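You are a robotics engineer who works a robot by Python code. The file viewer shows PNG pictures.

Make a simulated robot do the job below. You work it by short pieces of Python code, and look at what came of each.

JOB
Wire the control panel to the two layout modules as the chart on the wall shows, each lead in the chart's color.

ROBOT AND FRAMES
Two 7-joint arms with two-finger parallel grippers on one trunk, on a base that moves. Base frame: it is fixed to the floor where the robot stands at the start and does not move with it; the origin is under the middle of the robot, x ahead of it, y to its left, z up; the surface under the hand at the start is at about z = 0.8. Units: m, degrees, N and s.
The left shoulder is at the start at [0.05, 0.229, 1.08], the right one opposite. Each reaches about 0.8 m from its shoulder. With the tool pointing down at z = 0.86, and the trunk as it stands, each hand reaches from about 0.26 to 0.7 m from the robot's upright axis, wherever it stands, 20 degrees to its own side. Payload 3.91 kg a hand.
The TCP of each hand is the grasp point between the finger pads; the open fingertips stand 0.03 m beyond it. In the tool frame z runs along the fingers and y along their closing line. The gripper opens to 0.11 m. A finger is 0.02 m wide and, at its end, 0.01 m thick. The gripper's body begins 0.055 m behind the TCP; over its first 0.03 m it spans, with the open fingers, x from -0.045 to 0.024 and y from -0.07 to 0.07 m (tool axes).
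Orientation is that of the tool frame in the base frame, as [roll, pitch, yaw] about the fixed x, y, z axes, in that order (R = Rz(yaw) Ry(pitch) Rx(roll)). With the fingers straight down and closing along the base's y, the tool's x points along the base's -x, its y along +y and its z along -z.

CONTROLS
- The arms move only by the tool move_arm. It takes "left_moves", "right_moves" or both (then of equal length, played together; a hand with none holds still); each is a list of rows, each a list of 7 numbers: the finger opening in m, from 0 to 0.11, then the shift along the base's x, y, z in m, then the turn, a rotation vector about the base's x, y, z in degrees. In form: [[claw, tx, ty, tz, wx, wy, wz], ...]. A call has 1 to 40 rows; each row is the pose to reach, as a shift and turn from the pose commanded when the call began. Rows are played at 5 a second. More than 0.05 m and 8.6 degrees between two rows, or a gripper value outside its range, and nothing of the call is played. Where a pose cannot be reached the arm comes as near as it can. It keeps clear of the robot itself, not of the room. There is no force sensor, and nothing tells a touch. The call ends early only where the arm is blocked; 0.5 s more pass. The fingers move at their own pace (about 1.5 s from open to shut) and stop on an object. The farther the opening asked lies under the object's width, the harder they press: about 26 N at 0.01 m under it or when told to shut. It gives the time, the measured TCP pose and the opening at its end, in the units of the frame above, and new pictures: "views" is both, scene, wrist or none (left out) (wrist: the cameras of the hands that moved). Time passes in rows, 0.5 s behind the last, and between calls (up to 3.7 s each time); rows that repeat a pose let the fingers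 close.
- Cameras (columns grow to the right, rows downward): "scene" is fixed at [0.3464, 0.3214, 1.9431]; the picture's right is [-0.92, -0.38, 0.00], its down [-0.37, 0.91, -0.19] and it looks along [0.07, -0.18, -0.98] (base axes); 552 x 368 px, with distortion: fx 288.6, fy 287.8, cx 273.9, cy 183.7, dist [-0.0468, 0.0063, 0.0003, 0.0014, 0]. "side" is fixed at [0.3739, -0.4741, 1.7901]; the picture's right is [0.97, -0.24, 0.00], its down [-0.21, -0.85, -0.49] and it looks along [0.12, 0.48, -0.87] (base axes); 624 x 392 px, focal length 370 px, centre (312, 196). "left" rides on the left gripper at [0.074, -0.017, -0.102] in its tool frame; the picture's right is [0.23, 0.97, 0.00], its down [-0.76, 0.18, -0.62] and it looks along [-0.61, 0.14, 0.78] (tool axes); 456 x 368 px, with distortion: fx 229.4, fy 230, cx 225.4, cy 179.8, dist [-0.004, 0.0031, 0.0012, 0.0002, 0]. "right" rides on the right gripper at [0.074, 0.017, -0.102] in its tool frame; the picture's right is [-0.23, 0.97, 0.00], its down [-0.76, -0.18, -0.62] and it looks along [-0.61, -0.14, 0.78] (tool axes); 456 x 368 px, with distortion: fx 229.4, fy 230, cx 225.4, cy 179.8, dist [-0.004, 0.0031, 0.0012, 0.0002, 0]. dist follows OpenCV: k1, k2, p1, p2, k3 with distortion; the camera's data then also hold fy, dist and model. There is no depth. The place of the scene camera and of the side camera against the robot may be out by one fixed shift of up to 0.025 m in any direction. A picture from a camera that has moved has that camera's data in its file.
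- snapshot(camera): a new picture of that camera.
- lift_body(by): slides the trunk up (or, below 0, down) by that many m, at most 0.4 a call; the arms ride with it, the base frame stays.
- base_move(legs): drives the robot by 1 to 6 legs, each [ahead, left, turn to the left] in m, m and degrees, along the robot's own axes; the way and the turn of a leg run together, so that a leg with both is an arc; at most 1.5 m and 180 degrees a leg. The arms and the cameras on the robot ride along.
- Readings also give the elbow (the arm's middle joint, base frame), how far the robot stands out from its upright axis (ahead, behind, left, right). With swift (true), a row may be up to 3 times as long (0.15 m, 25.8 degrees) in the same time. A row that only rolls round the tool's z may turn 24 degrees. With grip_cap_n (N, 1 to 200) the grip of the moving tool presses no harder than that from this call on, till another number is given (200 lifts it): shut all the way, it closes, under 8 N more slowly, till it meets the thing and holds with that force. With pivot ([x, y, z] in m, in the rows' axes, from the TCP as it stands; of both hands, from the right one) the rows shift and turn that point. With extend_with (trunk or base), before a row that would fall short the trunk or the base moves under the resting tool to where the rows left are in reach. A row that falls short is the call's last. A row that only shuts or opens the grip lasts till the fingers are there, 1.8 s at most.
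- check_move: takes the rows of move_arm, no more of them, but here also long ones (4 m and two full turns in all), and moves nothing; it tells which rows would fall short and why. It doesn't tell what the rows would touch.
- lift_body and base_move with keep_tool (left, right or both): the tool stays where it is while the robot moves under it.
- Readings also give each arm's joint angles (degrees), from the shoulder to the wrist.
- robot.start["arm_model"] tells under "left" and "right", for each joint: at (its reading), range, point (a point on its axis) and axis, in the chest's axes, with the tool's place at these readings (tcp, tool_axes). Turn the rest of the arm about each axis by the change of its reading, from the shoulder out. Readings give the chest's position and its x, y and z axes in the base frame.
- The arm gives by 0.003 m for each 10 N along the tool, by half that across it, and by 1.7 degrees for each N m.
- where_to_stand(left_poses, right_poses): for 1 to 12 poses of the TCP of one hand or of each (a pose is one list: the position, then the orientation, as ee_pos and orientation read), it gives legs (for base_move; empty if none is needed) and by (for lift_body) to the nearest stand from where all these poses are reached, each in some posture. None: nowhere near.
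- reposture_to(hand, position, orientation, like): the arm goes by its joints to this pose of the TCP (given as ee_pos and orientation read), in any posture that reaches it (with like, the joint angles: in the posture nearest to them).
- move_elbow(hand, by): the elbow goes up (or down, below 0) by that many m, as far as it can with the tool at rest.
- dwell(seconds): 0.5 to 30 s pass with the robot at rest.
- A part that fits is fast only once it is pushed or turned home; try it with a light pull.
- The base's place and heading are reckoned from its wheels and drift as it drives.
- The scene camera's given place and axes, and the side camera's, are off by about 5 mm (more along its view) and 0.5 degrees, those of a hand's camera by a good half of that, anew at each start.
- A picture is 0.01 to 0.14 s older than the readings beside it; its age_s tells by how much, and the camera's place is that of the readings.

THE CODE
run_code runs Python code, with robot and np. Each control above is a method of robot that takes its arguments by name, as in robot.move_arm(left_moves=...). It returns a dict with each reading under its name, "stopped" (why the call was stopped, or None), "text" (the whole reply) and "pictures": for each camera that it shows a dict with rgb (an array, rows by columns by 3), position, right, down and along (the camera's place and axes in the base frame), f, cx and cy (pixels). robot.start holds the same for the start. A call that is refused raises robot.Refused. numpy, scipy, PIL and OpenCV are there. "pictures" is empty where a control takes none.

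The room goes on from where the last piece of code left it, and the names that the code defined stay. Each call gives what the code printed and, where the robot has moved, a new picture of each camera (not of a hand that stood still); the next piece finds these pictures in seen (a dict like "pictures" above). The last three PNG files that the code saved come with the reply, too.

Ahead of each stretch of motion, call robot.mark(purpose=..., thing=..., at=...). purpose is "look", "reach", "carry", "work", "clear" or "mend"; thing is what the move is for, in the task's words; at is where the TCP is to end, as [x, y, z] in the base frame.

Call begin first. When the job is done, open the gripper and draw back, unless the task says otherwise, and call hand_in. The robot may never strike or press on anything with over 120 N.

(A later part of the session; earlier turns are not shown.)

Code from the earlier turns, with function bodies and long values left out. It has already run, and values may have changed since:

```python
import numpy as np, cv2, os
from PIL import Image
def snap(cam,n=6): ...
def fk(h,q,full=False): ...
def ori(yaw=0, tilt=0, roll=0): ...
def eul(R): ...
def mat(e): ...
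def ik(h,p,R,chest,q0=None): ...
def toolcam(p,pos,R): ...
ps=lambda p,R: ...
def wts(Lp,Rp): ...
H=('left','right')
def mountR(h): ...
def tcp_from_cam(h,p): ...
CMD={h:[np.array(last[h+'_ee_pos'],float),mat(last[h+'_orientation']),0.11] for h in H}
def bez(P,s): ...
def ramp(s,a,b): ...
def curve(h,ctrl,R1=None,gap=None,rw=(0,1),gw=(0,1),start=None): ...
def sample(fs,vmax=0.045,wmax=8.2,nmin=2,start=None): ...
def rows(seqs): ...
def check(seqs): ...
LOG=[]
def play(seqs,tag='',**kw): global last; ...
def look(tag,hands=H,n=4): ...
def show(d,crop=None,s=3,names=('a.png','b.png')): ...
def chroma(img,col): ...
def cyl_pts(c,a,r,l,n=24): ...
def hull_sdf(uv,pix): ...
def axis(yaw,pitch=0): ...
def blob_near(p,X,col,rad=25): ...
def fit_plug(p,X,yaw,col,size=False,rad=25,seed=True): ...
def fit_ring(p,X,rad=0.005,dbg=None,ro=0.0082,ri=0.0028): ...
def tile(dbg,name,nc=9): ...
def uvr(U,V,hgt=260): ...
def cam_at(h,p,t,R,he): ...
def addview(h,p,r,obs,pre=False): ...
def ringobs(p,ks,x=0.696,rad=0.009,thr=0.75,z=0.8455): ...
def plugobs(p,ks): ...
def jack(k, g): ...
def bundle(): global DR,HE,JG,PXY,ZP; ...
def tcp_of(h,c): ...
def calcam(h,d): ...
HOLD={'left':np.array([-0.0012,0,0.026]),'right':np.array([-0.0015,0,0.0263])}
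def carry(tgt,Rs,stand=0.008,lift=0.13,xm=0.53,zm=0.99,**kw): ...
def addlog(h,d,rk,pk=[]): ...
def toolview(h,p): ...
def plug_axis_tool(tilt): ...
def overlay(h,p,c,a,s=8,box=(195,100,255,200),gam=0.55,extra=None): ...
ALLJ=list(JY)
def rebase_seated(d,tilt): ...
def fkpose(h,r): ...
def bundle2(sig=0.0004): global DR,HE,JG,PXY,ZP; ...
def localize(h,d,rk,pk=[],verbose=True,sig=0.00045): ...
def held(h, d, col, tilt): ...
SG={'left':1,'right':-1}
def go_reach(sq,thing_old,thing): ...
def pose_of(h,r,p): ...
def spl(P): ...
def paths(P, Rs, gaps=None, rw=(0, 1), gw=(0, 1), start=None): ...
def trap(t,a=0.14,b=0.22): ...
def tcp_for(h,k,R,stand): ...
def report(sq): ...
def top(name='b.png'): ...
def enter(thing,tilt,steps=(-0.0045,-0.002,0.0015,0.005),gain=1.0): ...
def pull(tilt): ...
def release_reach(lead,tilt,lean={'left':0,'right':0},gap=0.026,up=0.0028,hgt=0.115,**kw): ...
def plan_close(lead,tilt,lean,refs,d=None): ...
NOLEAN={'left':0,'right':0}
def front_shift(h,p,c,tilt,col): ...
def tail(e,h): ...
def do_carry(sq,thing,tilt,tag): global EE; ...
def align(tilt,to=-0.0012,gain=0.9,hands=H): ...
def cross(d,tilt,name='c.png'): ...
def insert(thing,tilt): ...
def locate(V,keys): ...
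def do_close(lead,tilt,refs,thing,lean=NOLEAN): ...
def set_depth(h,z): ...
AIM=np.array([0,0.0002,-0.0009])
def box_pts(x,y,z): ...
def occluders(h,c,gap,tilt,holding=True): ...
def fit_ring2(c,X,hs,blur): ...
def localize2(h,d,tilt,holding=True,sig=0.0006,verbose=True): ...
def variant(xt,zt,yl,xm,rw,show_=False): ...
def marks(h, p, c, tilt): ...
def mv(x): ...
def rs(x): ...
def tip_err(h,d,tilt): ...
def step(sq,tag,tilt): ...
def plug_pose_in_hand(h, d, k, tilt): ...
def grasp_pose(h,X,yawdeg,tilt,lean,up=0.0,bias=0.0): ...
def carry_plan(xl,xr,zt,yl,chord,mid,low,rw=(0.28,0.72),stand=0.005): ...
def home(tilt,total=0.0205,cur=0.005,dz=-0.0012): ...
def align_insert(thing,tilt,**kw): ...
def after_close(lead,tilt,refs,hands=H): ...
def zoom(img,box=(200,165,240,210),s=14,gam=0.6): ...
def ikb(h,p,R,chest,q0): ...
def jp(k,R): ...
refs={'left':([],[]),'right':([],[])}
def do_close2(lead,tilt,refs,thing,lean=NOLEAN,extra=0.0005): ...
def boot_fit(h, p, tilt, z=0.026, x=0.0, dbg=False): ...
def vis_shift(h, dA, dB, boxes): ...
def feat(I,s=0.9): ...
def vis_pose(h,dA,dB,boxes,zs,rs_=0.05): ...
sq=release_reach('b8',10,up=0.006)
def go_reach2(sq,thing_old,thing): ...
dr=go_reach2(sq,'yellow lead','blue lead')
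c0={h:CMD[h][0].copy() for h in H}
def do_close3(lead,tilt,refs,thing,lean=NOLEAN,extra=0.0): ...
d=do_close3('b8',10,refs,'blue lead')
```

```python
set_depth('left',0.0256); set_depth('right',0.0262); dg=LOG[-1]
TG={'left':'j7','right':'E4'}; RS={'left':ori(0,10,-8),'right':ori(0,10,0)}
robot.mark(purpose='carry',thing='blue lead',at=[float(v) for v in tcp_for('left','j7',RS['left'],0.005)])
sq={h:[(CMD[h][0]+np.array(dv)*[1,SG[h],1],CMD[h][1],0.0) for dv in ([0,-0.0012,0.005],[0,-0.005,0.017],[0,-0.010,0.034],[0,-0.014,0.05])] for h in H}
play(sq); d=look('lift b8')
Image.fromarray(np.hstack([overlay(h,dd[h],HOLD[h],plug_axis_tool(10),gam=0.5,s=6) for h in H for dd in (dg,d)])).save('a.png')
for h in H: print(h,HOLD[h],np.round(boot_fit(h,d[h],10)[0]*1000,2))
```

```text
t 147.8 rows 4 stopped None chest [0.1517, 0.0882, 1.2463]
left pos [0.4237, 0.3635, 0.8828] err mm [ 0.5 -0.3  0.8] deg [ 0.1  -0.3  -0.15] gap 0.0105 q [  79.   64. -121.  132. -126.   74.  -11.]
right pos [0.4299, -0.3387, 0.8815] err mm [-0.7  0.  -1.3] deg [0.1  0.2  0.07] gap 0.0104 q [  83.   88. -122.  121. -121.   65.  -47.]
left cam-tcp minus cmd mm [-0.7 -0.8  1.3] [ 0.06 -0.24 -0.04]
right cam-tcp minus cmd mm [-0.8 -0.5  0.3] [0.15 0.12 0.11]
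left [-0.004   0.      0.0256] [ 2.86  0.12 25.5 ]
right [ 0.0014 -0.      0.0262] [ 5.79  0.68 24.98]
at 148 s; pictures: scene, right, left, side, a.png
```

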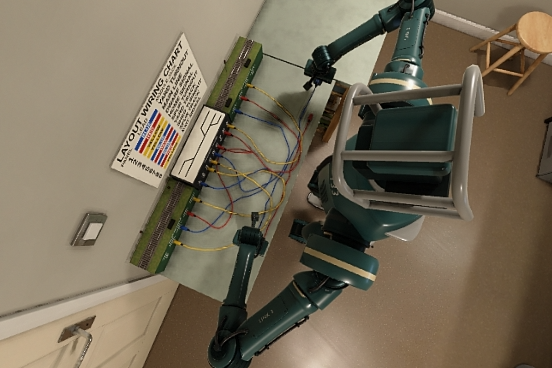

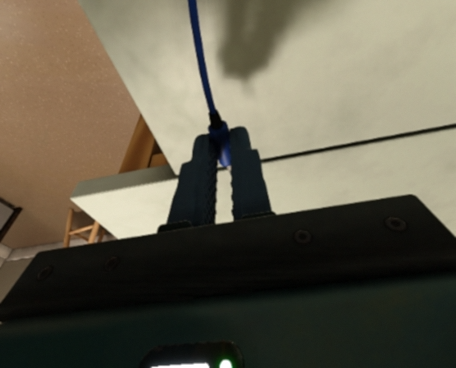

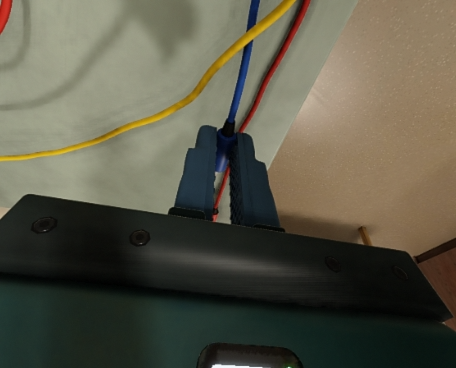

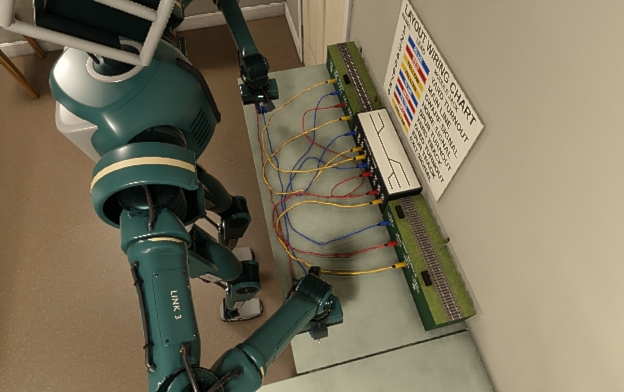

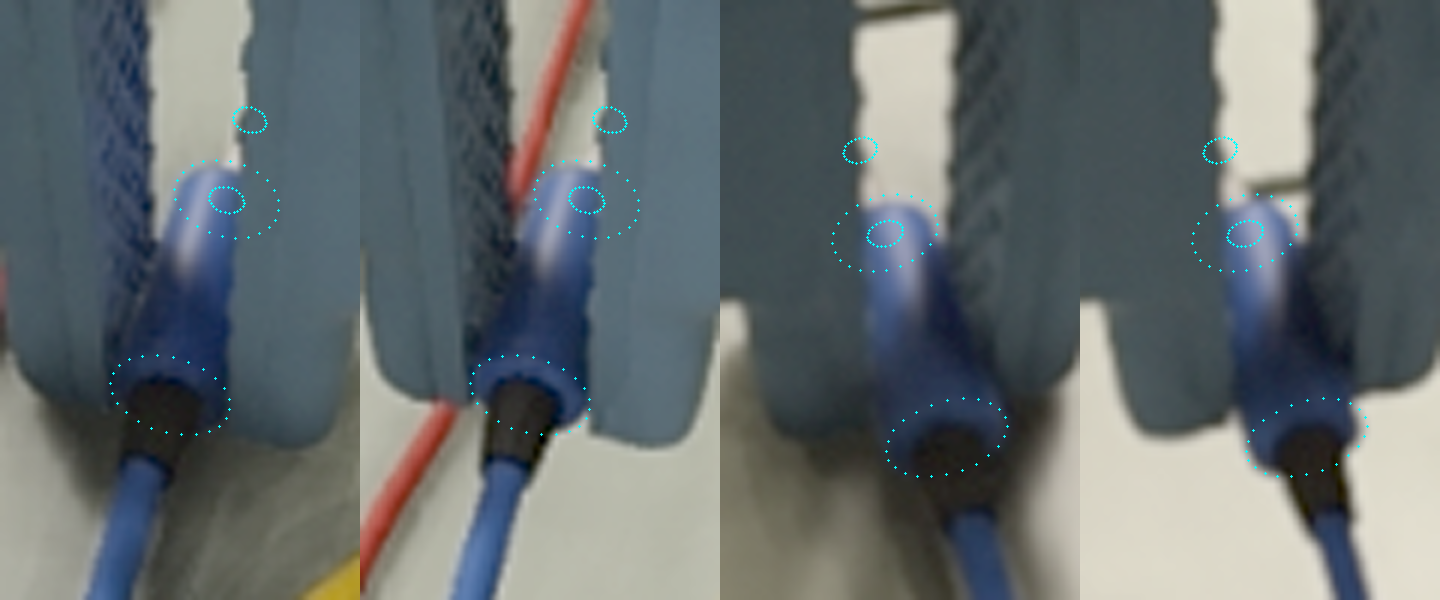

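```python
for h in H: CMD[h][0]=0.5*(CMD[h][0]+pose_of(h,d['r'],d[h])[0])
e={h:tcp_for(h,TG[h],RS[h],0.005) for h in H}; print(e)
P={'left':[[0.424,0.352,0.97],[0.424,0.345,1.09],[0.428,0.335,1.19],[0.48,0.27,1.15],[0.55,0.225,1.05],[0.59,0.17,0.975],[0.598,0.06,0.945]]+tail(e['left'],'left'),
   'right':[[0.43,-0.32,0.97],[0.43,-0.31,1.09],[0.434,-0.295,1.19],[0.48,-0.16,1.15],[0.55,-0.11,1.05],[0.59,-0.15,0.975],[0.598,-0.255,0.945]]+tail(e['right'],'right')}
sq=sample(paths(P,RS,rw=(0.25,0.66))); report(sq); check(sq)
```

```text
{'left': array([0.6564, 0.0308, 0.8669]), 'right': array([ 0.6617, -0.2931,  0.8687])}
[0.423 0.363 0.888] [ 0.43  -0.338  0.888] sep 0.701 yaw 90.0
[0.423 0.361 0.906] [ 0.43  -0.334  0.906] sep 0.695 yaw 90.0
[0.424 0.357 0.936] [ 0.43  -0.328  0.937] sep 0.685 yaw 90.0
[0.424 0.353 0.978] [ 0.43  -0.322  0.978] sep 0.674 yaw 90.0
[0.424 0.349 1.023] [ 0.43  -0.316  1.023] sep 0.665 yaw 90.0
[0.425 0.346 1.067] [ 0.431 -0.311  1.067] sep 0.657 yaw 90.0
[0.425 0.342 1.111] [ 0.431 -0.306  1.111] sep 0.648 yaw 90.0
[0.43  0.334 1.153] [ 0.436 -0.292  1.153] sep 0.626 yaw 90.0
[0.444 0.316 1.17 ] [ 0.448 -0.254  1.17 ] sep 0.57 yaw 90.0
[0.459 0.298 1.163] [ 0.462 -0.219  1.163] sep 0.516 yaw 82.0
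[0.477 0.279 1.146] [ 0.479 -0.183  1.146] sep 0.462 yaw 74.0
[0.498 0.261 1.122] [ 0.498 -0.154  1.122] sep 0.415 yaw 66.0
[0.519 0.244 1.093] [ 0.519 -0.135  1.093] sep 0.379 yaw 58.0
[0.54  0.228 1.063] [ 0.54  -0.126  1.063] sep 0.354 yaw 50.0
[0.557 0.211 1.034] [ 0.557 -0.126  1.034] sep 0.337 yaw 42.0
[0.571 0.192 1.009] [ 0.571 -0.136  1.009] sep 0.328 yaw 34.0
[0.582 0.168 0.988] [ 0.582 -0.154  0.988] sep 0.323 yaw 26.0
[0.59  0.14  0.971] [ 0.59  -0.18   0.971] sep 0.32 yaw 18.0
[0.594 0.109 0.958] [ 0.594 -0.209  0.958] sep 0.318 yaw 10.0
[0.597 0.081 0.946] [ 0.597 -0.237  0.947] sep 0.318 yaw 2.0
[0.6   0.051 0.925] [ 0.602 -0.272  0.926] sep 0.323 yaw 1.0
[0.607 0.036 0.897] [ 0.612 -0.292  0.899] sep 0.328 yaw 1.0
[0.623 0.032 0.876] [ 0.629 -0.294  0.878] sep 0.326 yaw 1.0
[0.641 0.031 0.868] [ 0.646 -0.293  0.87 ] sep 0.324 yaw 1.0
[0.652 0.031 0.867] [ 0.658 -0.293  0.869] sep 0.324 yaw 1.0
[0.656 0.031 0.867] [ 0.662 -0.293  0.869] sep 0.324 yaw 1.0
left hand would fall short: row 6, 7 (row 6: joint 4 at its end (1 is at the shoulder); short by 0.045 m and 0.0 degrees; another posture of the arm reaches the last pose; with extend_with the robot looks for a place from which the rows are in reach)
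at 148 s; pictures: scene, side
```

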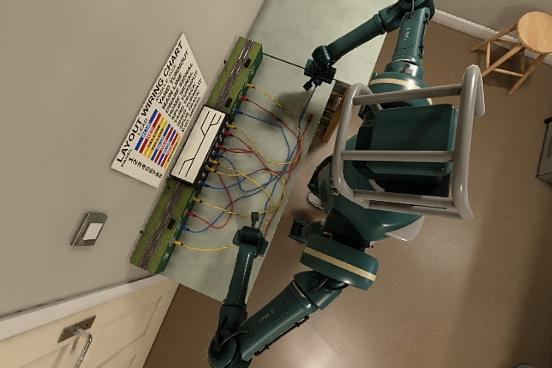

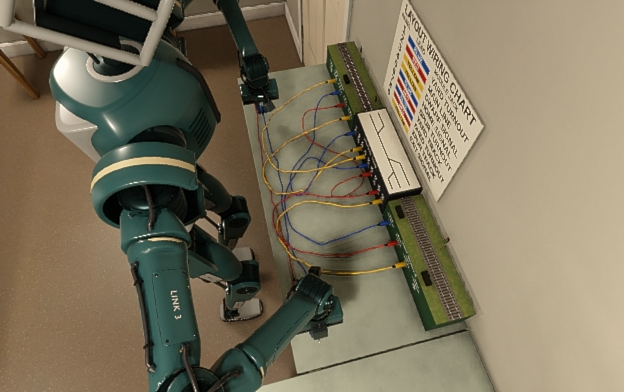

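```python
P['left'][:3]=[[0.445,0.354,0.97],[0.462,0.347,1.09],[0.445,0.338,1.2]]; P['right'][2]=[0.43,-0.295,1.2]; P['left'][3][2]=1.16; P['right'][3][2]=1.16
sq=sample(paths(P,RS,rw=(0.25,0.66))); report({h:s[:13] for h,s in sq.items()}); tx=check(sq)
```

```text
[0.424 0.363 0.888] [ 0.43  -0.338  0.888] sep 0.701 yaw 90.0
[0.428 0.361 0.904] [ 0.43  -0.334  0.905] sep 0.696 yaw 90.0
[0.435 0.358 0.932] [ 0.43  -0.329  0.932] sep 0.688 yaw 90.0
[0.443 0.355 0.971] [ 0.43  -0.323  0.971] sep 0.678 yaw 90.0
[0.449 0.352 1.014] [ 0.43  -0.317  1.014] sep 0.669 yaw 90.0
[0.454 0.349 1.057] [ 0.43  -0.312  1.057] sep 0.661 yaw 90.0
[0.455 0.346 1.1  ] [ 0.43  -0.308  1.1  ] sep 0.654 yaw 90.0
[0.454 0.341 1.143] [ 0.431 -0.299  1.143] sep 0.64 yaw 90.0
[0.454 0.328 1.176] [ 0.439 -0.274  1.176] sep 0.602 yaw 90.0
[0.461 0.309 1.178] [ 0.452 -0.237  1.178] sep 0.545 yaw 86.0
[0.473 0.29  1.166] [ 0.468 -0.201  1.166] sep 0.491 yaw 78.0
[0.489 0.271 1.144] [ 0.487 -0.169  1.144] sep 0.44 yaw 71.0
[0.508 0.254 1.116] [ 0.507 -0.145  1.116] sep 0.399 yaw 63.0
every row is in reach
at 148 s; pictures: scene, side
```

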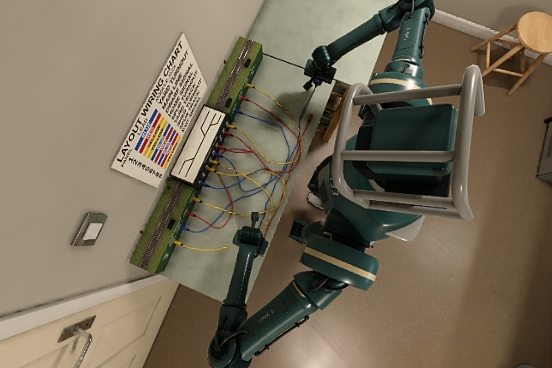

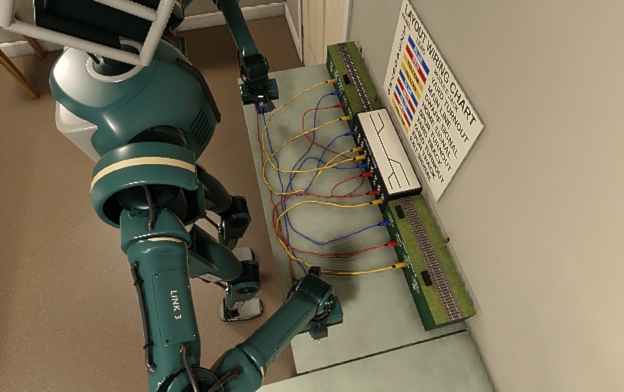

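```python
P['left'][:4]=[[0.445,0.356,0.97],[0.46,0.352,1.10],[0.443,0.352,1.225],[0.48,0.27,1.165]]; P['right'][:4]=[[0.43,-0.322,0.97],[0.43,-0.316,1.10],[0.43,-0.316,1.225],[0.48,-0.16,1.165]]
sq=sample(paths(P,RS,rw=(0.25,0.66))); report({h:s[5:13] for h,s in sq.items()})
if 'every row' in check(sq):
    d=do_carry(sq,'blue lead',10,'b8')
    for h in H: localize2(h,d,10); print(h,HOLD[h],np.round(boot_fit(h,d[h],10,x=HOLD[h][0])[0]*1000,2))
```

```text
[0.453 0.354 1.063] [ 0.43  -0.318  1.063] sep 0.672 yaw 90.0
[0.453 0.353 1.108] [ 0.43  -0.317  1.108] sep 0.67 yaw 90.0
[0.452 0.351 1.152] [ 0.431 -0.314  1.152] sep 0.665 yaw 90.0
[0.451 0.341 1.191] [ 0.437 -0.295  1.191] sep 0.637 yaw 90.0
[0.459 0.32  1.195] [ 0.45  -0.255  1.195] sep 0.575 yaw 88.0
[0.47  0.299 1.181] [ 0.465 -0.216  1.181] sep 0.515 yaw 80.0
[0.484 0.278 1.159] [ 0.481 -0.181  1.159] sep 0.46 yaw 73.0
[0.501 0.26  1.13 ] [ 0.501 -0.153  1.13 ] sep 0.413 yaw 65.0
every row is in reach
t 155.6 rows 27 stopped None chest [0.1517, 0.0889, 1.246]
left pos [0.6572, 0.0307, 0.867] err mm [ 0.8 -0.1  0.1] deg [-0.28  0.09 -0.05] gap 0.0105 q [  75.    2. -106.   66. -105.   58. -108.]
right pos [0.6636, -0.2917, 0.8693] err mm [1.9 1.4 0.6] deg [-0.2  -0.1  -0.03] gap 0.0104 q [  87.   54. -122.   80.  -92.   47. -150.]
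left cam-tcp minus cmd mm [ 2.5 -2.2  1.8] [-0.29  0.11 -0.13]
right cam-tcp minus cmd mm [1.  0.9 0. ] [-0.23 -0.16 -0.22]
left j7 aim - tip mm [3.54 1.24 0.25] actual-cmd [ 1.51 -0.97 -0.22] ori [-0.43  0.1  -0.14]
right E4 aim - tip mm [ 4.35 -0.09 -0.76] actual-cmd [0.62 0.31 0.73] ori [-0.23 -0.07 -0.2 ]
left loc {'j2': (0.0, 0.3), 'j4': (0.1, -0.2), 'j5': (0.0, -0.2), 'j7': (-0.2, 0.3), 'j8': (0.1, -0.2), 'j9': (0.1, -0.1), 'E1': (0.0, 0.1)} d [-0.2 -0.3 -1.5]
left [-0.004   0.      0.0256] [-3.62  0.01 25.93]
right loc {'E2': (-0.0, 0.0), 'E3': (0.1, -0.2), 'E4': (-0.0, 0.1)} d [-0.  -0.9 -0.2]
right [ 0.0014 -0.      0.0262] [ 2.25  0.25 25.84]
at 156 s; pictures: scene, right, left, side, a.png, b.png
```

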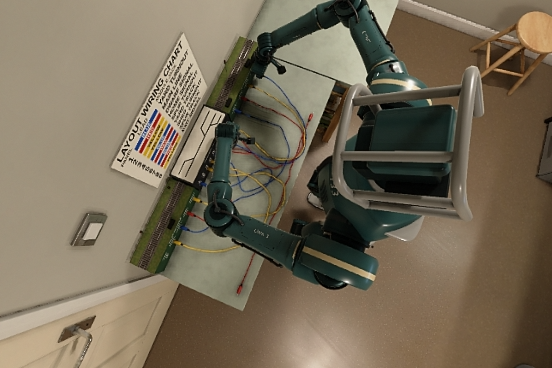

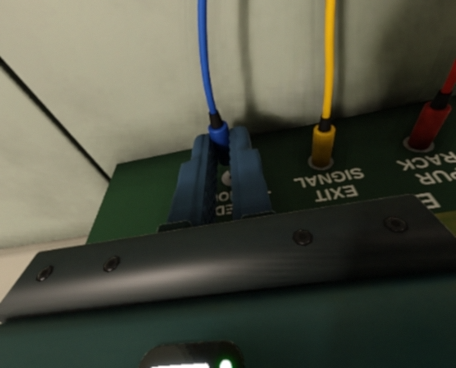

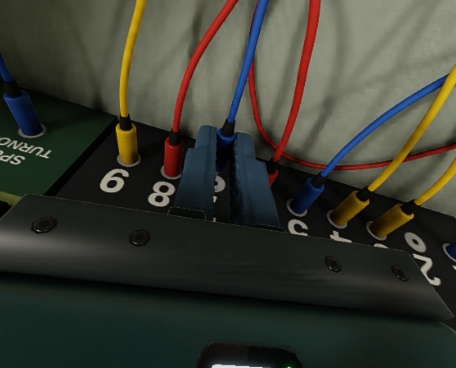

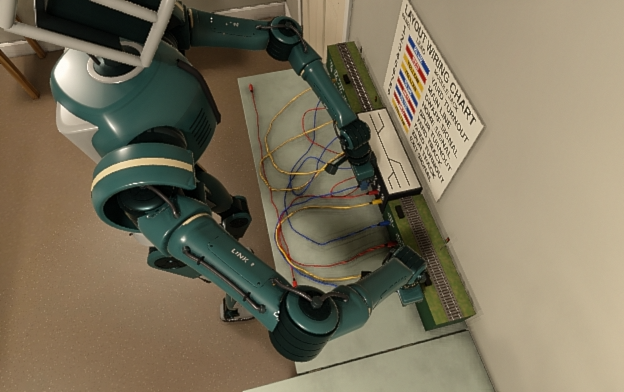

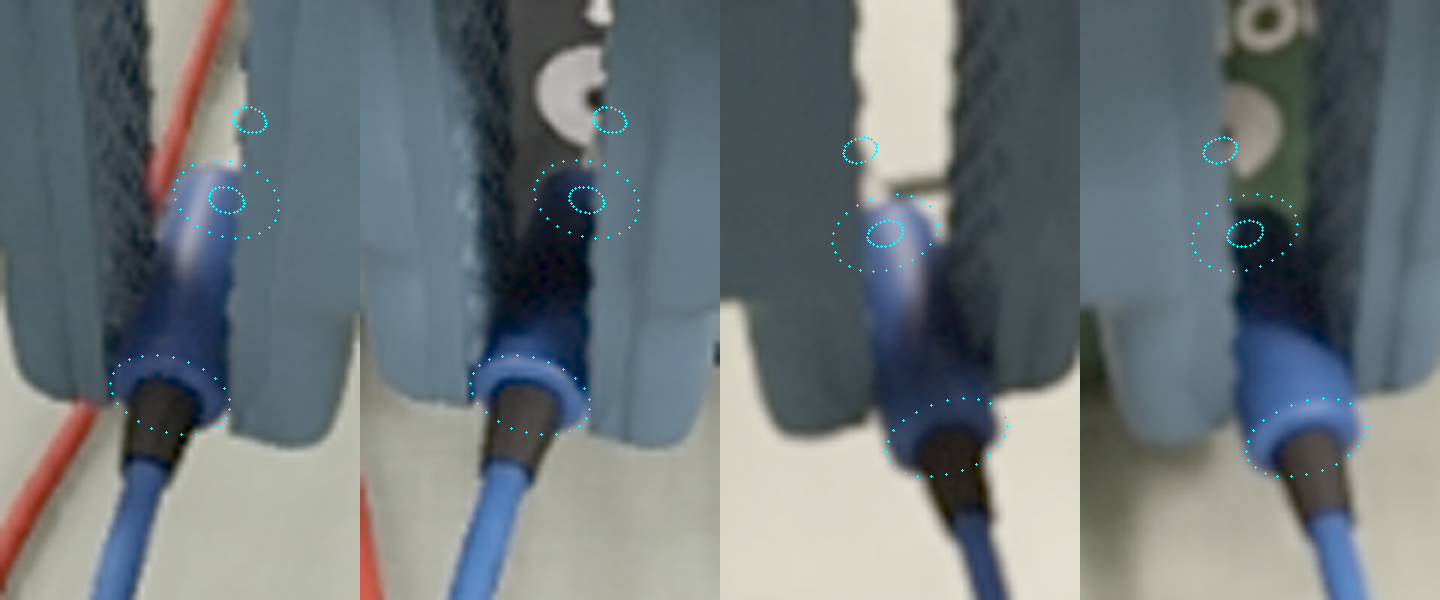

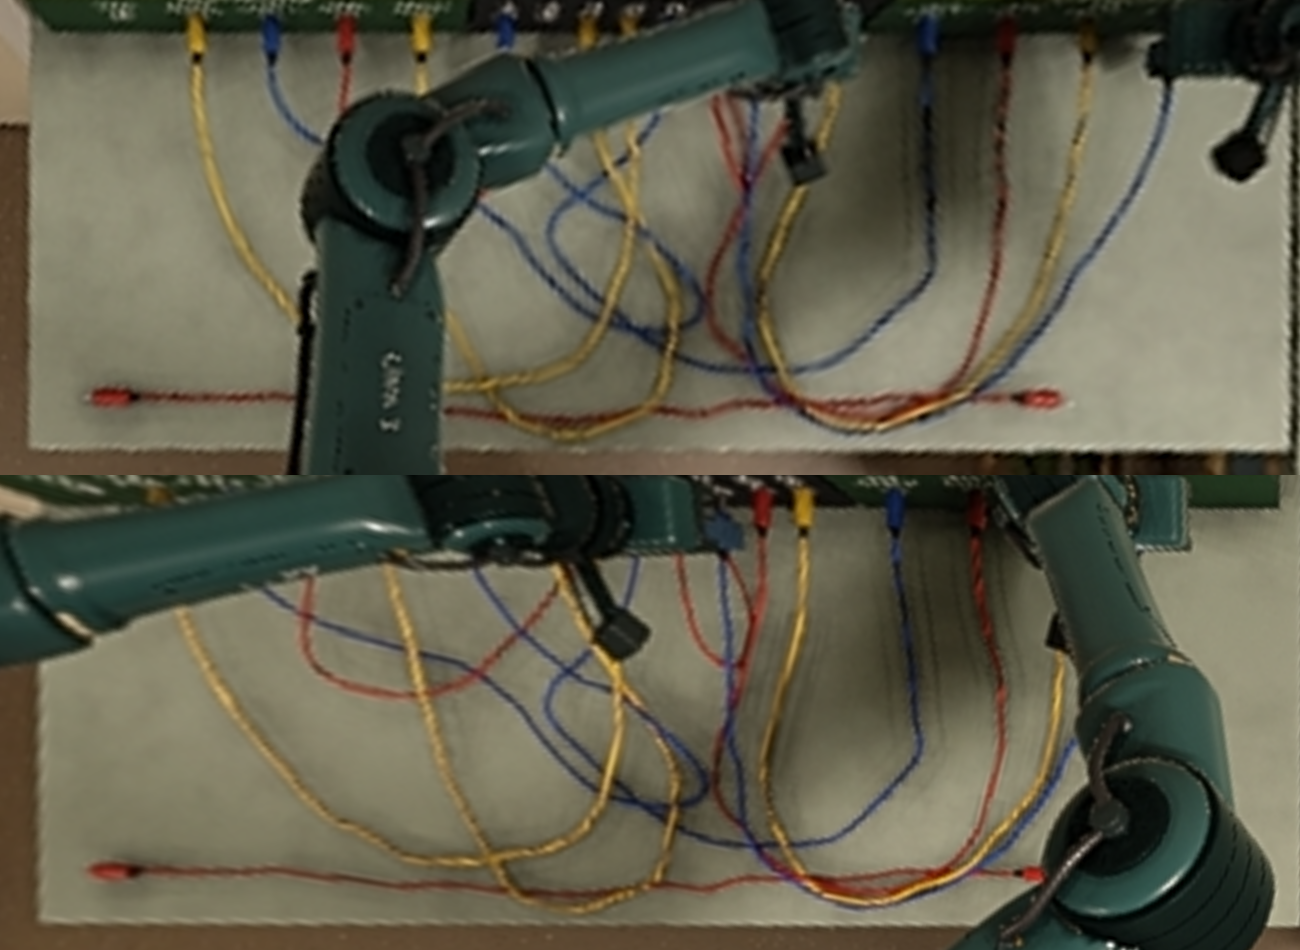

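```python
set_depth('right',0.0255); print(HOLD)
EE={h:tip_err(h,d,10) for h in H}
print(align_insert('blue lead',10,total=0.0205,dz=-0.0009))
```

```text
{'left': array([-0.004 ,  0.    ,  0.0256]), 'right': array([0.0018, 0.    , 0.0255])}
left j7 aim - tip mm [3.54 1.24 0.25] actual-cmd [ 1.51 -0.97 -0.22] ori [-0.43  0.1  -0.14]
right E4 aim - tip mm [ 4.86 -0.1  -1.39] actual-cmd [0.62 0.31 0.73] ori [-0.23 -0.07 -0.2 ]
t 156.1 rows 1 stopped None chest [0.1521, 0.0891, 1.246]
left pos [0.6595, 0.0324, 0.8676] err mm [-0.7  1.5  0.7] deg [-0.28  0.09 -0.05] gap 0.0105 q [  75.    2. -106.   66. -104.   58. -109.]
right pos [0.6661, -0.2916, 0.8673] err mm [ 0.1  1.2 -0.9] deg [-0.1  -0.1  -0.12] gap 0.0104 q [  86.   53. -121.   79.  -92.   47. -151.]
left cam-tcp minus cmd mm [0.8 0.4 1.4] [-0.31  0.12  0.02]
right cam-tcp minus cmd mm [ 0.2  0.5 -0.7] [-0.25 -0.06 -0.26]
chest tilt -0.0003
left j7 aim - tip mm [ 0.76 -0.85  0.28] actual-cmd [ 0.45  1.01 -0.22] ori [-0.44  0.13 -0.09]
right E4 aim - tip mm [ 0.62 -0.05  0.97] actual-cmd [ 0.56  0.04 -1.2 ] ori [-0.22 -0.11 -0.23]
t 157.0 rows 3 stopped None chest [0.1511, 0.0904, 1.2439]
left pos [0.665, 0.0318, 0.8684] err mm [-1.4  0.4  1.5] deg [-0.28  0.09  0.05] gap 0.0105 q [  75.    2. -106.   64. -104.   58. -110.]
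right pos [0.6682, -0.2923, 0.8675] err mm [-4.   0.5 -0.1] deg [-0.2   0.3  -0.13] gap 0.0104 q [  86.   52. -121.   78.  -90.   48. -152.]
left cam-tcp minus cmd mm [-0.8 -1.1  2.3] [-0.18  0.13 -0.02]
right cam-tcp minus cmd mm [-2.8 -1.1  0.8] [-0.2   0.27 -0.29]
chest tilt 0.001
left j7 aim - tip mm [-3.25 -0.23 -0.57] actual-cmd [-1.75 -0.13  0.69] ori [-0.4   0.13 -0.08]
right E4 aim - tip mm [-1.58  0.56  0.71] actual-cmd [-3.25 -0.6  -0.12] ori [-0.19  0.26 -0.21]
NOT ENTERED
False
at 157 s; pictures: scene, right, left, side, a.png
```

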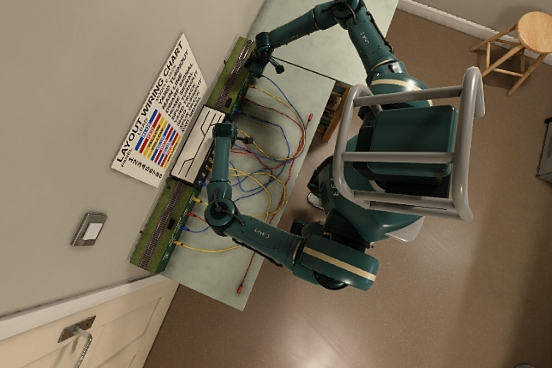

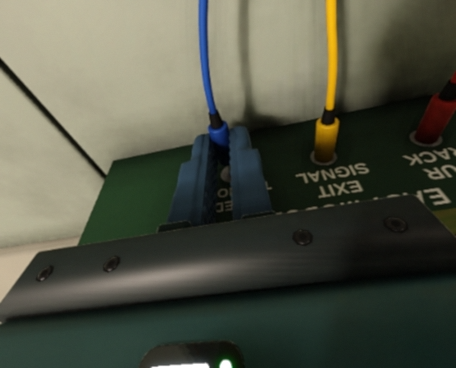

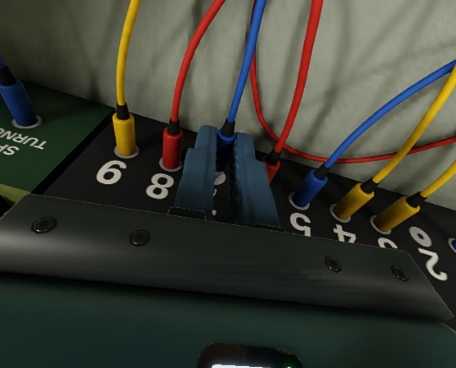

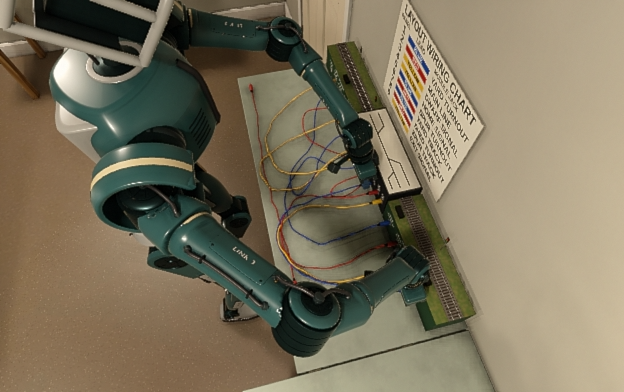

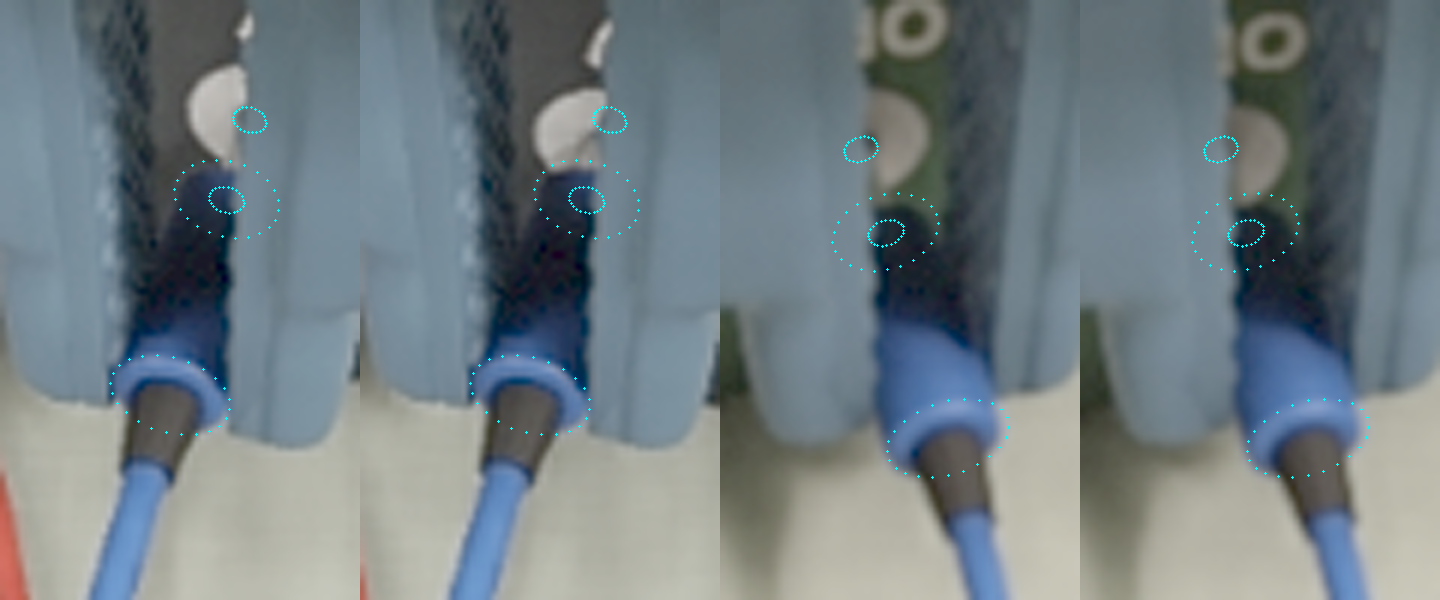

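```python
print([(i,LOG[i]['tag']) for i in range(69,len(LOG))])
pr=snap('right',16); n=len(LOG)
def z2(img): 
    a=img[160:196,214:240].astype(float); a=np.clip(a/np.percentile(a,97)*235,0,255).astype(np.uint8); return np.array(Image.fromarray(a).resize((260,360),Image.BICUBIC).rotate(180))
idx=[i for i in range(n) if LOG[i]['tag'] in('align','enter','realign') and 'cright' in LOG[i] and LOG[i]['r']['right_finger_gap']<0.012]
print(idx)
ims=[z2(LOG[i]['right']['rgb']) for i in idx[-17:]]+[z2(pr['rgb'])]
while len(ims)%6: ims.append(np.zeros_like(ims[0]))
Image.fromarray(np.vstack([np.hstack(ims[k:k+6]) for k in range(0,len(ims),6)])).save('a.png')
for i in idx[-17:]:
    t_,R_=tcp_of('right',LOG[i]['cright']); k=min(ALLJ,key=lambda k:np.linalg.norm(jack(k,JG)-t_)); print(i,LOG[i]['tag'],k,np.round(R_.T@(jack(k,JG)-AIM-t_)*1000,1))
```

```text
[(69, 'lift y7b'), (70, 'trunk up'), (71, 'pre-ins y7'), (72, 'align'), (73, 'align'), (74, 'enter'), (75, 'home'), (76, 'pull'), (77, 'released'), (78, 'at b8'), (79, 'grip b8'), (80, 'lift b8'), (81, 'pre-ins b8'), (82, 'align'), (83, 'enter')]
[12, 13, 15, 22, 23, 29, 30, 36, 37, 38, 47, 48, 72, 73, 74, 82, 83]
12 enter E1 [-29.2  -1.5  25.4]
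13 realign E1 [-32.8   0.2  26.1]
15 enter E1 [-25.7  -0.1  26.7]
22 align j3 [-28.4   0.   31.1]
23 enter j3 [-23.3   0.1  30.8]
29 align j1 [-27.8   0.9  32.2]
30 enter j1 [-23.6   0.1  31.3]
36 align E3 [-28.3  -0.4  31.8]
37 align E3 [-26.8  -0.   33. ]
38 enter E3 [-21.5  -0.2  32.4]
47 align E2 [-28.1   0.3  30.2]
48 enter E2 [-24.2  -0.   29.8]
72 align j4 [-28.6  -0.2  28.9]
73 align j4 [-28.1   0.3  30.1]
74 enter j4 [-23.5  -0.   29.2]
82 align E4 [-26.6  -0.1  29.5]
83 enter E4 [-24.4   0.5  29.4]
at 157 s; pictures: a.png
```

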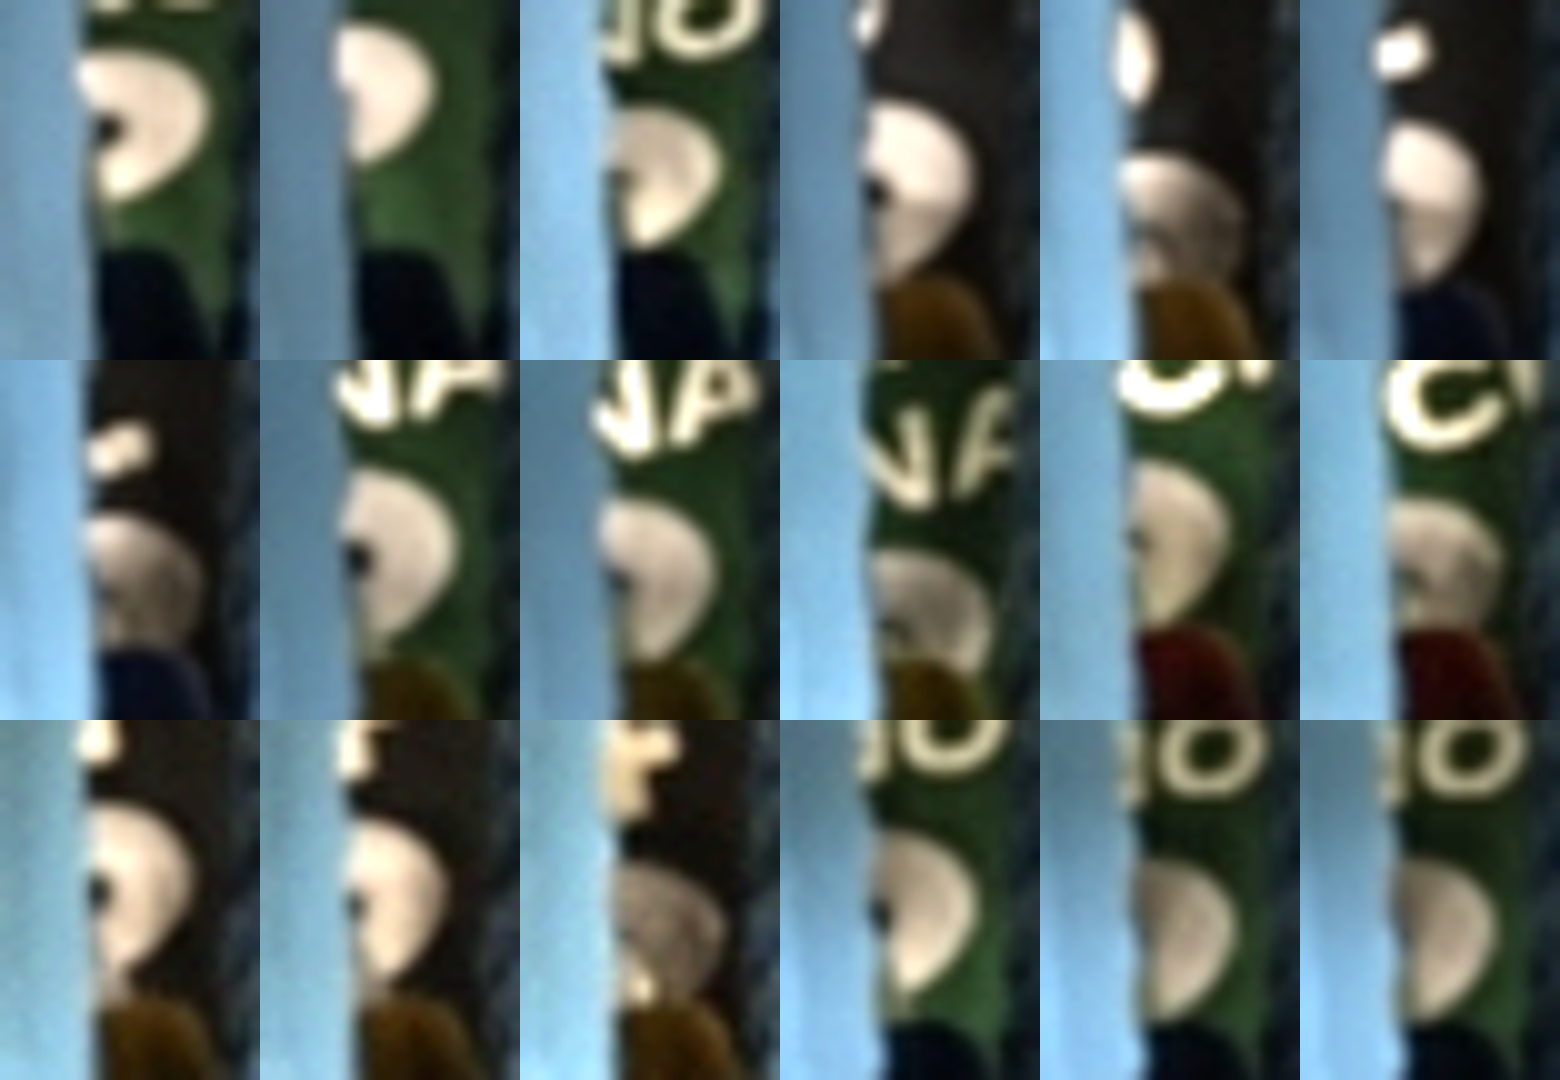

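```python
set_depth('right',0.0261); HOLD['right']=HOLD['right']-plug_axis_tool(10)*0.0012
c=CMD['right']
robot.mark(purpose='mend',thing='blue lead',at=[float(v) for v in c[0]+[-0.0048,0.0002,0.0012]])
step({'right':[(c[0]+[-0.0045,0.0001,0.0004],c[1],0.0),(c[0]+[-0.0048,0.0002,0.0012],c[1],0.0)]},'realign',10)
EE['left']=tip_err('left',LOG[-1],10)
Image.fromarray(np.hstack([z2(LOG[i]['right']['rgb']) for i in (22,37,47,73,82,-1)])).save('b.png')
```

```text
t 157.9 rows 2 stopped None chest [0.1507, 0.0892, 1.2453]
right pos [0.6666, -0.2937, 0.8685] err mm [-0.8 -1.1 -0.3] deg [-0.3  -0.1  -0.15] gap 0.0104 q [  86.   53. -121.   79.  -92.   47. -151.]
left cam-tcp minus cmd mm [-0.  -0.5  2.1] [-0.23  0.07 -0.05]
right cam-tcp minus cmd mm [0.1 0.4 0.8] [-0.22 -0.19 -0.22]
chest tilt 0.0004
right E4 aim - tip mm [ 0.84  0.33 -0.  ] actual-cmd [-0.3  -0.54 -0.31] ori [-0.27 -0.17 -0.2 ]
left j7 aim - tip mm [-3.87 -0.23 -0.55] actual-cmd [-1.14 -0.14  0.65] ori [-0.38  0.11 -0.09]
at 158 s; pictures: scene, side, a.png, b.png
```

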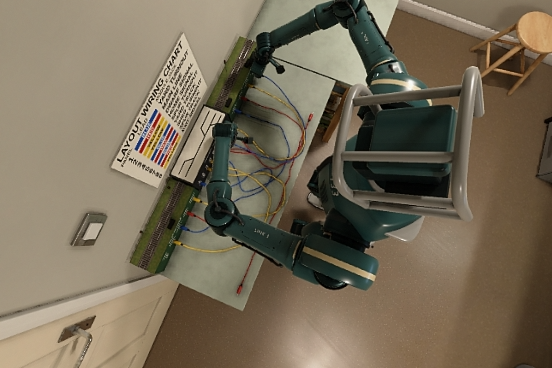

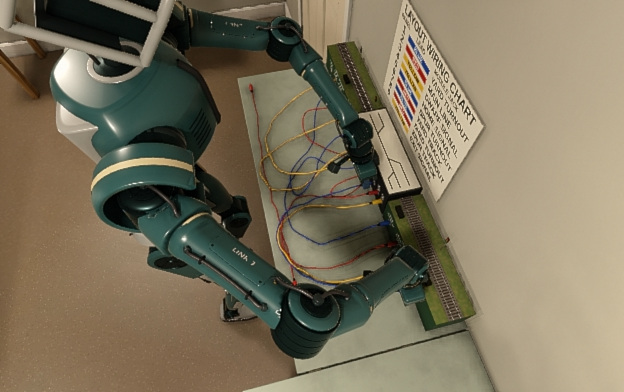

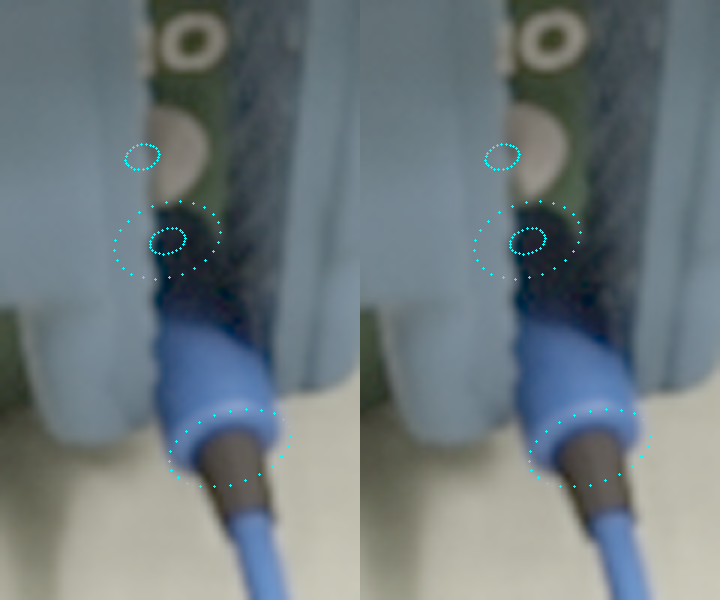

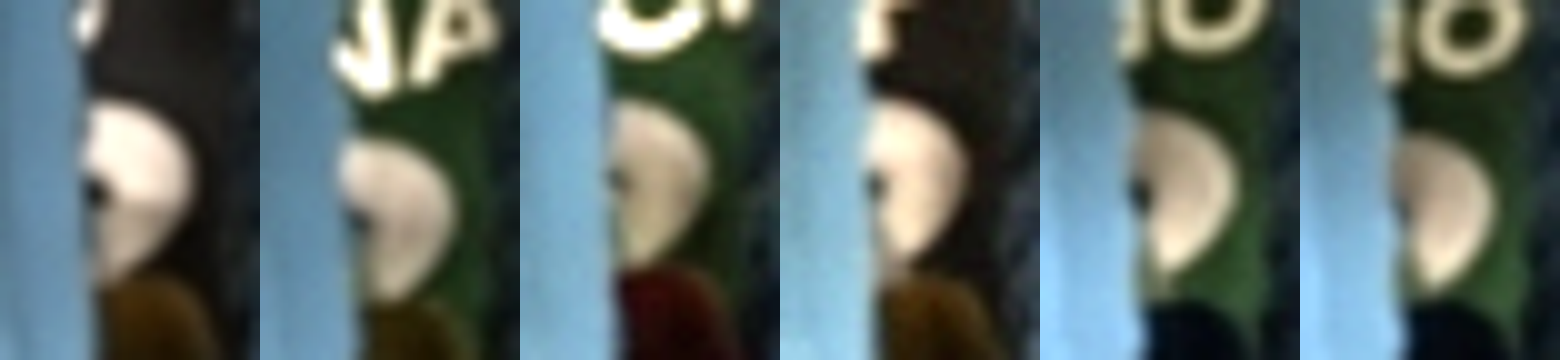

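```python
EL=EE.pop('left'); e,t,R=EE['right']; EE['right']=(e+[0,0.0002,0.0001],t,R)
enter('blue lead',10,steps=(0.0015,0.005),gain=1.0)
EE['left']=tip_err('left',LOG[-1],10)
if EE['right'][0][0]<-0.0025: home(10,total=0.0205,dz=-0.0009)
else: print('not entered')
```

```text
t 158.6 rows 2 stopped None chest [0.1504, 0.0892, 1.2452]
right pos [0.6715, -0.2921, 0.8688] err mm [-1.4  0.5  0.2] deg [-0.3   0.1  -0.25] gap 0.0104 q [  86.   52. -120.   77.  -90.   48. -152.]
left cam-tcp minus cmd mm [-0.  -0.5  2. ] [-0.25  0.05 -0.07]
right cam-tcp minus cmd mm [-0.8  1.1  0.8] [-0.27  0.09 -0.18]
chest tilt 0.0006
right E4 aim - tip mm [-3.12  0.12 -0.31] actual-cmd [-1.73 -0.3   0.38] ori [-0.28  0.15 -0.23]
left j7 aim - tip mm [-3.88 -0.22 -0.53] actual-cmd [-1.12 -0.13  0.63] ori [-0.39  0.12 -0.12]
t 159.7 rows 4 stopped None chest [0.1497, 0.0896, 1.2439]
right pos [0.6813, -0.2922, 0.8697] err mm [-7.1  0.3  2.1] deg [-0.3   0.8  -0.15] gap 0.0104 q [  85.   50. -119.   73.  -88.   49. -155.]
left pos [0.6735, 0.0321, 0.8674] err mm [-8.4  0.8  1.7] deg [-0.09  0.5  -0.12] gap 0.0105 q [  75.    0. -105.   60. -102.   58. -114.]
left cam-tcp minus cmd mm [-6.  -0.7  4. ] [-0.2   0.51 -0.13]
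right cam-tcp minus cmd mm [-6.5 -0.3  1.7] [-0.23  0.67 -0.13]
chest tilt 0.0031
right E4 aim - tip mm [-13.41   0.11   0.19] actual-cmd [-6.65 -0.43  1.26] ori [-0.26  0.78 -0.13]
left j7 aim - tip mm [-14.06  -0.1   -0.33] actual-cmd [-6.29 -0.16  1.84] ori [-0.3   0.49 -0.07]
at 160 s; pictures: scene, right, left, side, a.png
```

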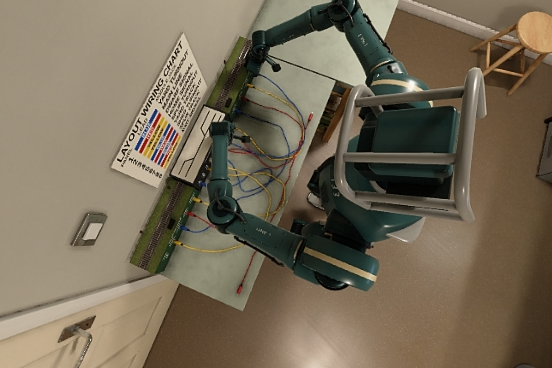

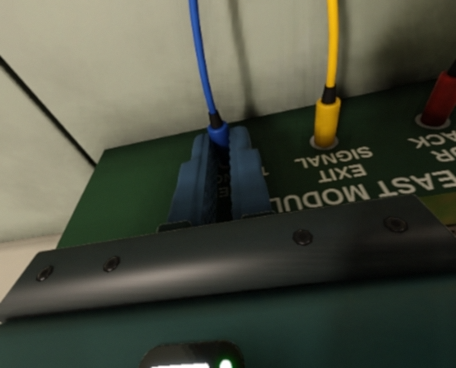

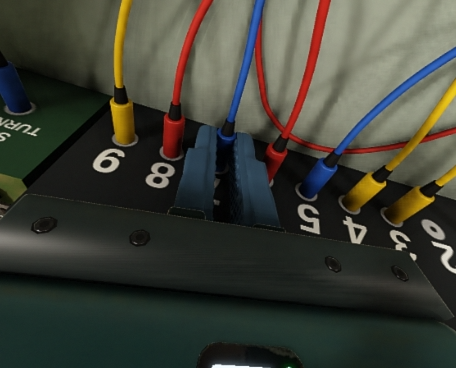

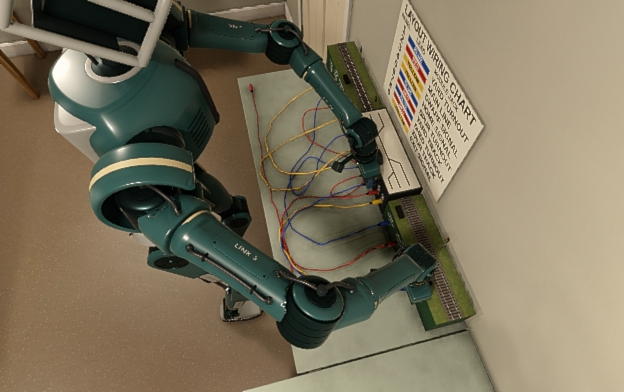

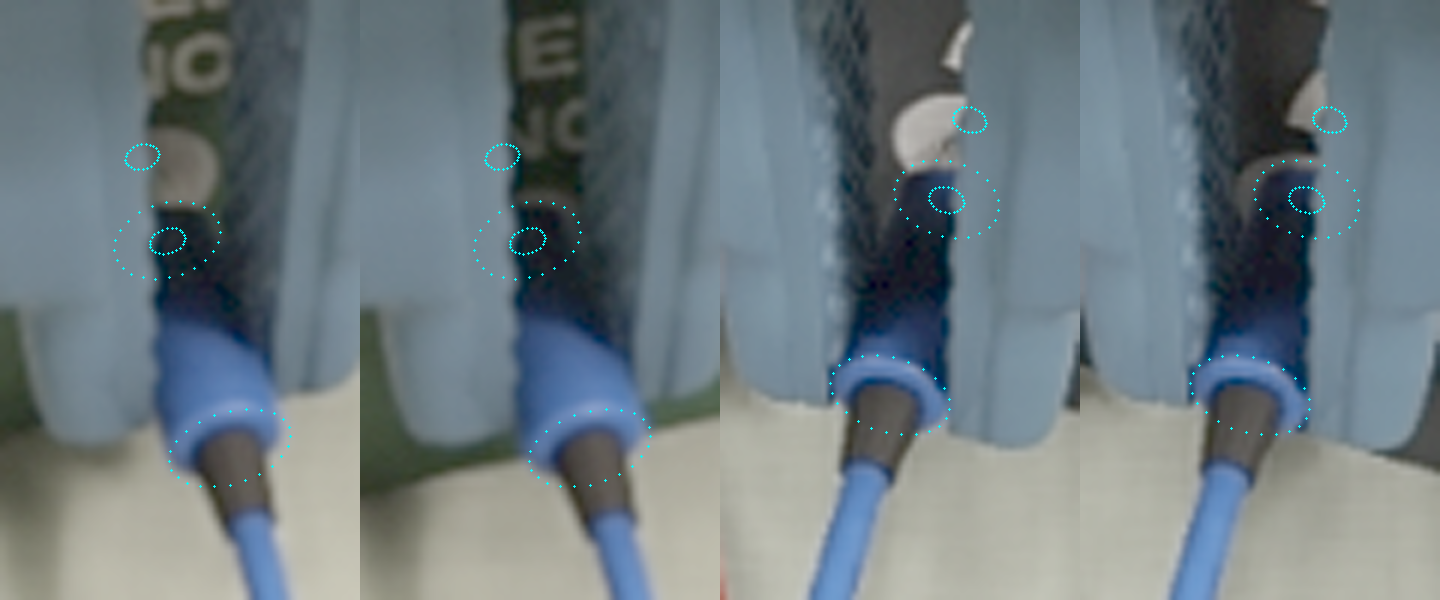

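```python
d=pull(10)
pl=snap('left',12); pr=snap('right',16)
def z3(img,box):
    a=img[box[1]:box[3],box[0]:box[2]].astype(float); a=255*np.clip(a/70,0,1)**0.8; return np.array(Image.fromarray(a.astype(np.uint8)).resize(((box[2]-box[0])*12,(box[3]-box[1])*12),Image.BICUBIC).rotate(180))
a=np.hstack([z3(x,(204,155,230,183)) for x in (LOG[25]['left']['rgb'],LOG[32]['left']['rgb'],LOG[76]['left']['rgb'],LOG[-2]['left']['rgb'],pl['rgb'])])
b=np.hstack([z3(x,(214,155,240,183)) for x in (LOG[32]['right']['rgb'],LOG[50]['right']['rgb'],LOG[76]['right']['rgb'],LOG[-2]['right']['rgb'],pr['rgb'])])
Image.fromarray(np.vstack([a,b])).save('b.png'); V=top('c.png')
```

```text
t 160.6 rows 2 stopped None chest [0.152, 0.0883, 1.244]
right pos [0.681, -0.2924, 0.8695] err mm [1.3 0.6 1. ] deg [0.1  0.1  0.12] gap 0.0104 q [  85.   51. -119.   75.  -89.   48. -154.]
left pos [0.6731, 0.0324, 0.867] err mm [-0.5  1.3 -0.3] deg [-0.46 -0.31 -0.19] gap 0.0105 q [  75.    1. -105.   62. -103.   58. -112.]
left cam-tcp minus cmd mm [ 2.4 -0.1  1.9] [-0.57 -0.26 -0.12]
right cam-tcp minus cmd mm [ 2.9  0.8 -0.2] [0.15 0.04 0.12]
chest tilt -0.0004
right E4 aim - tip mm [-13.44   0.15   0.13] actual-cmd [ 1.72 -0.32  0.01] ori [0.12 0.1  0.07]
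left j7 aim - tip mm [-13.94  -0.13  -0.44] actual-cmd [ 1.58  0.25 -0.07] ori [-0.67 -0.22 -0.17]
at 161 s; pictures: scene, side, a.png, b.png, c.png
```

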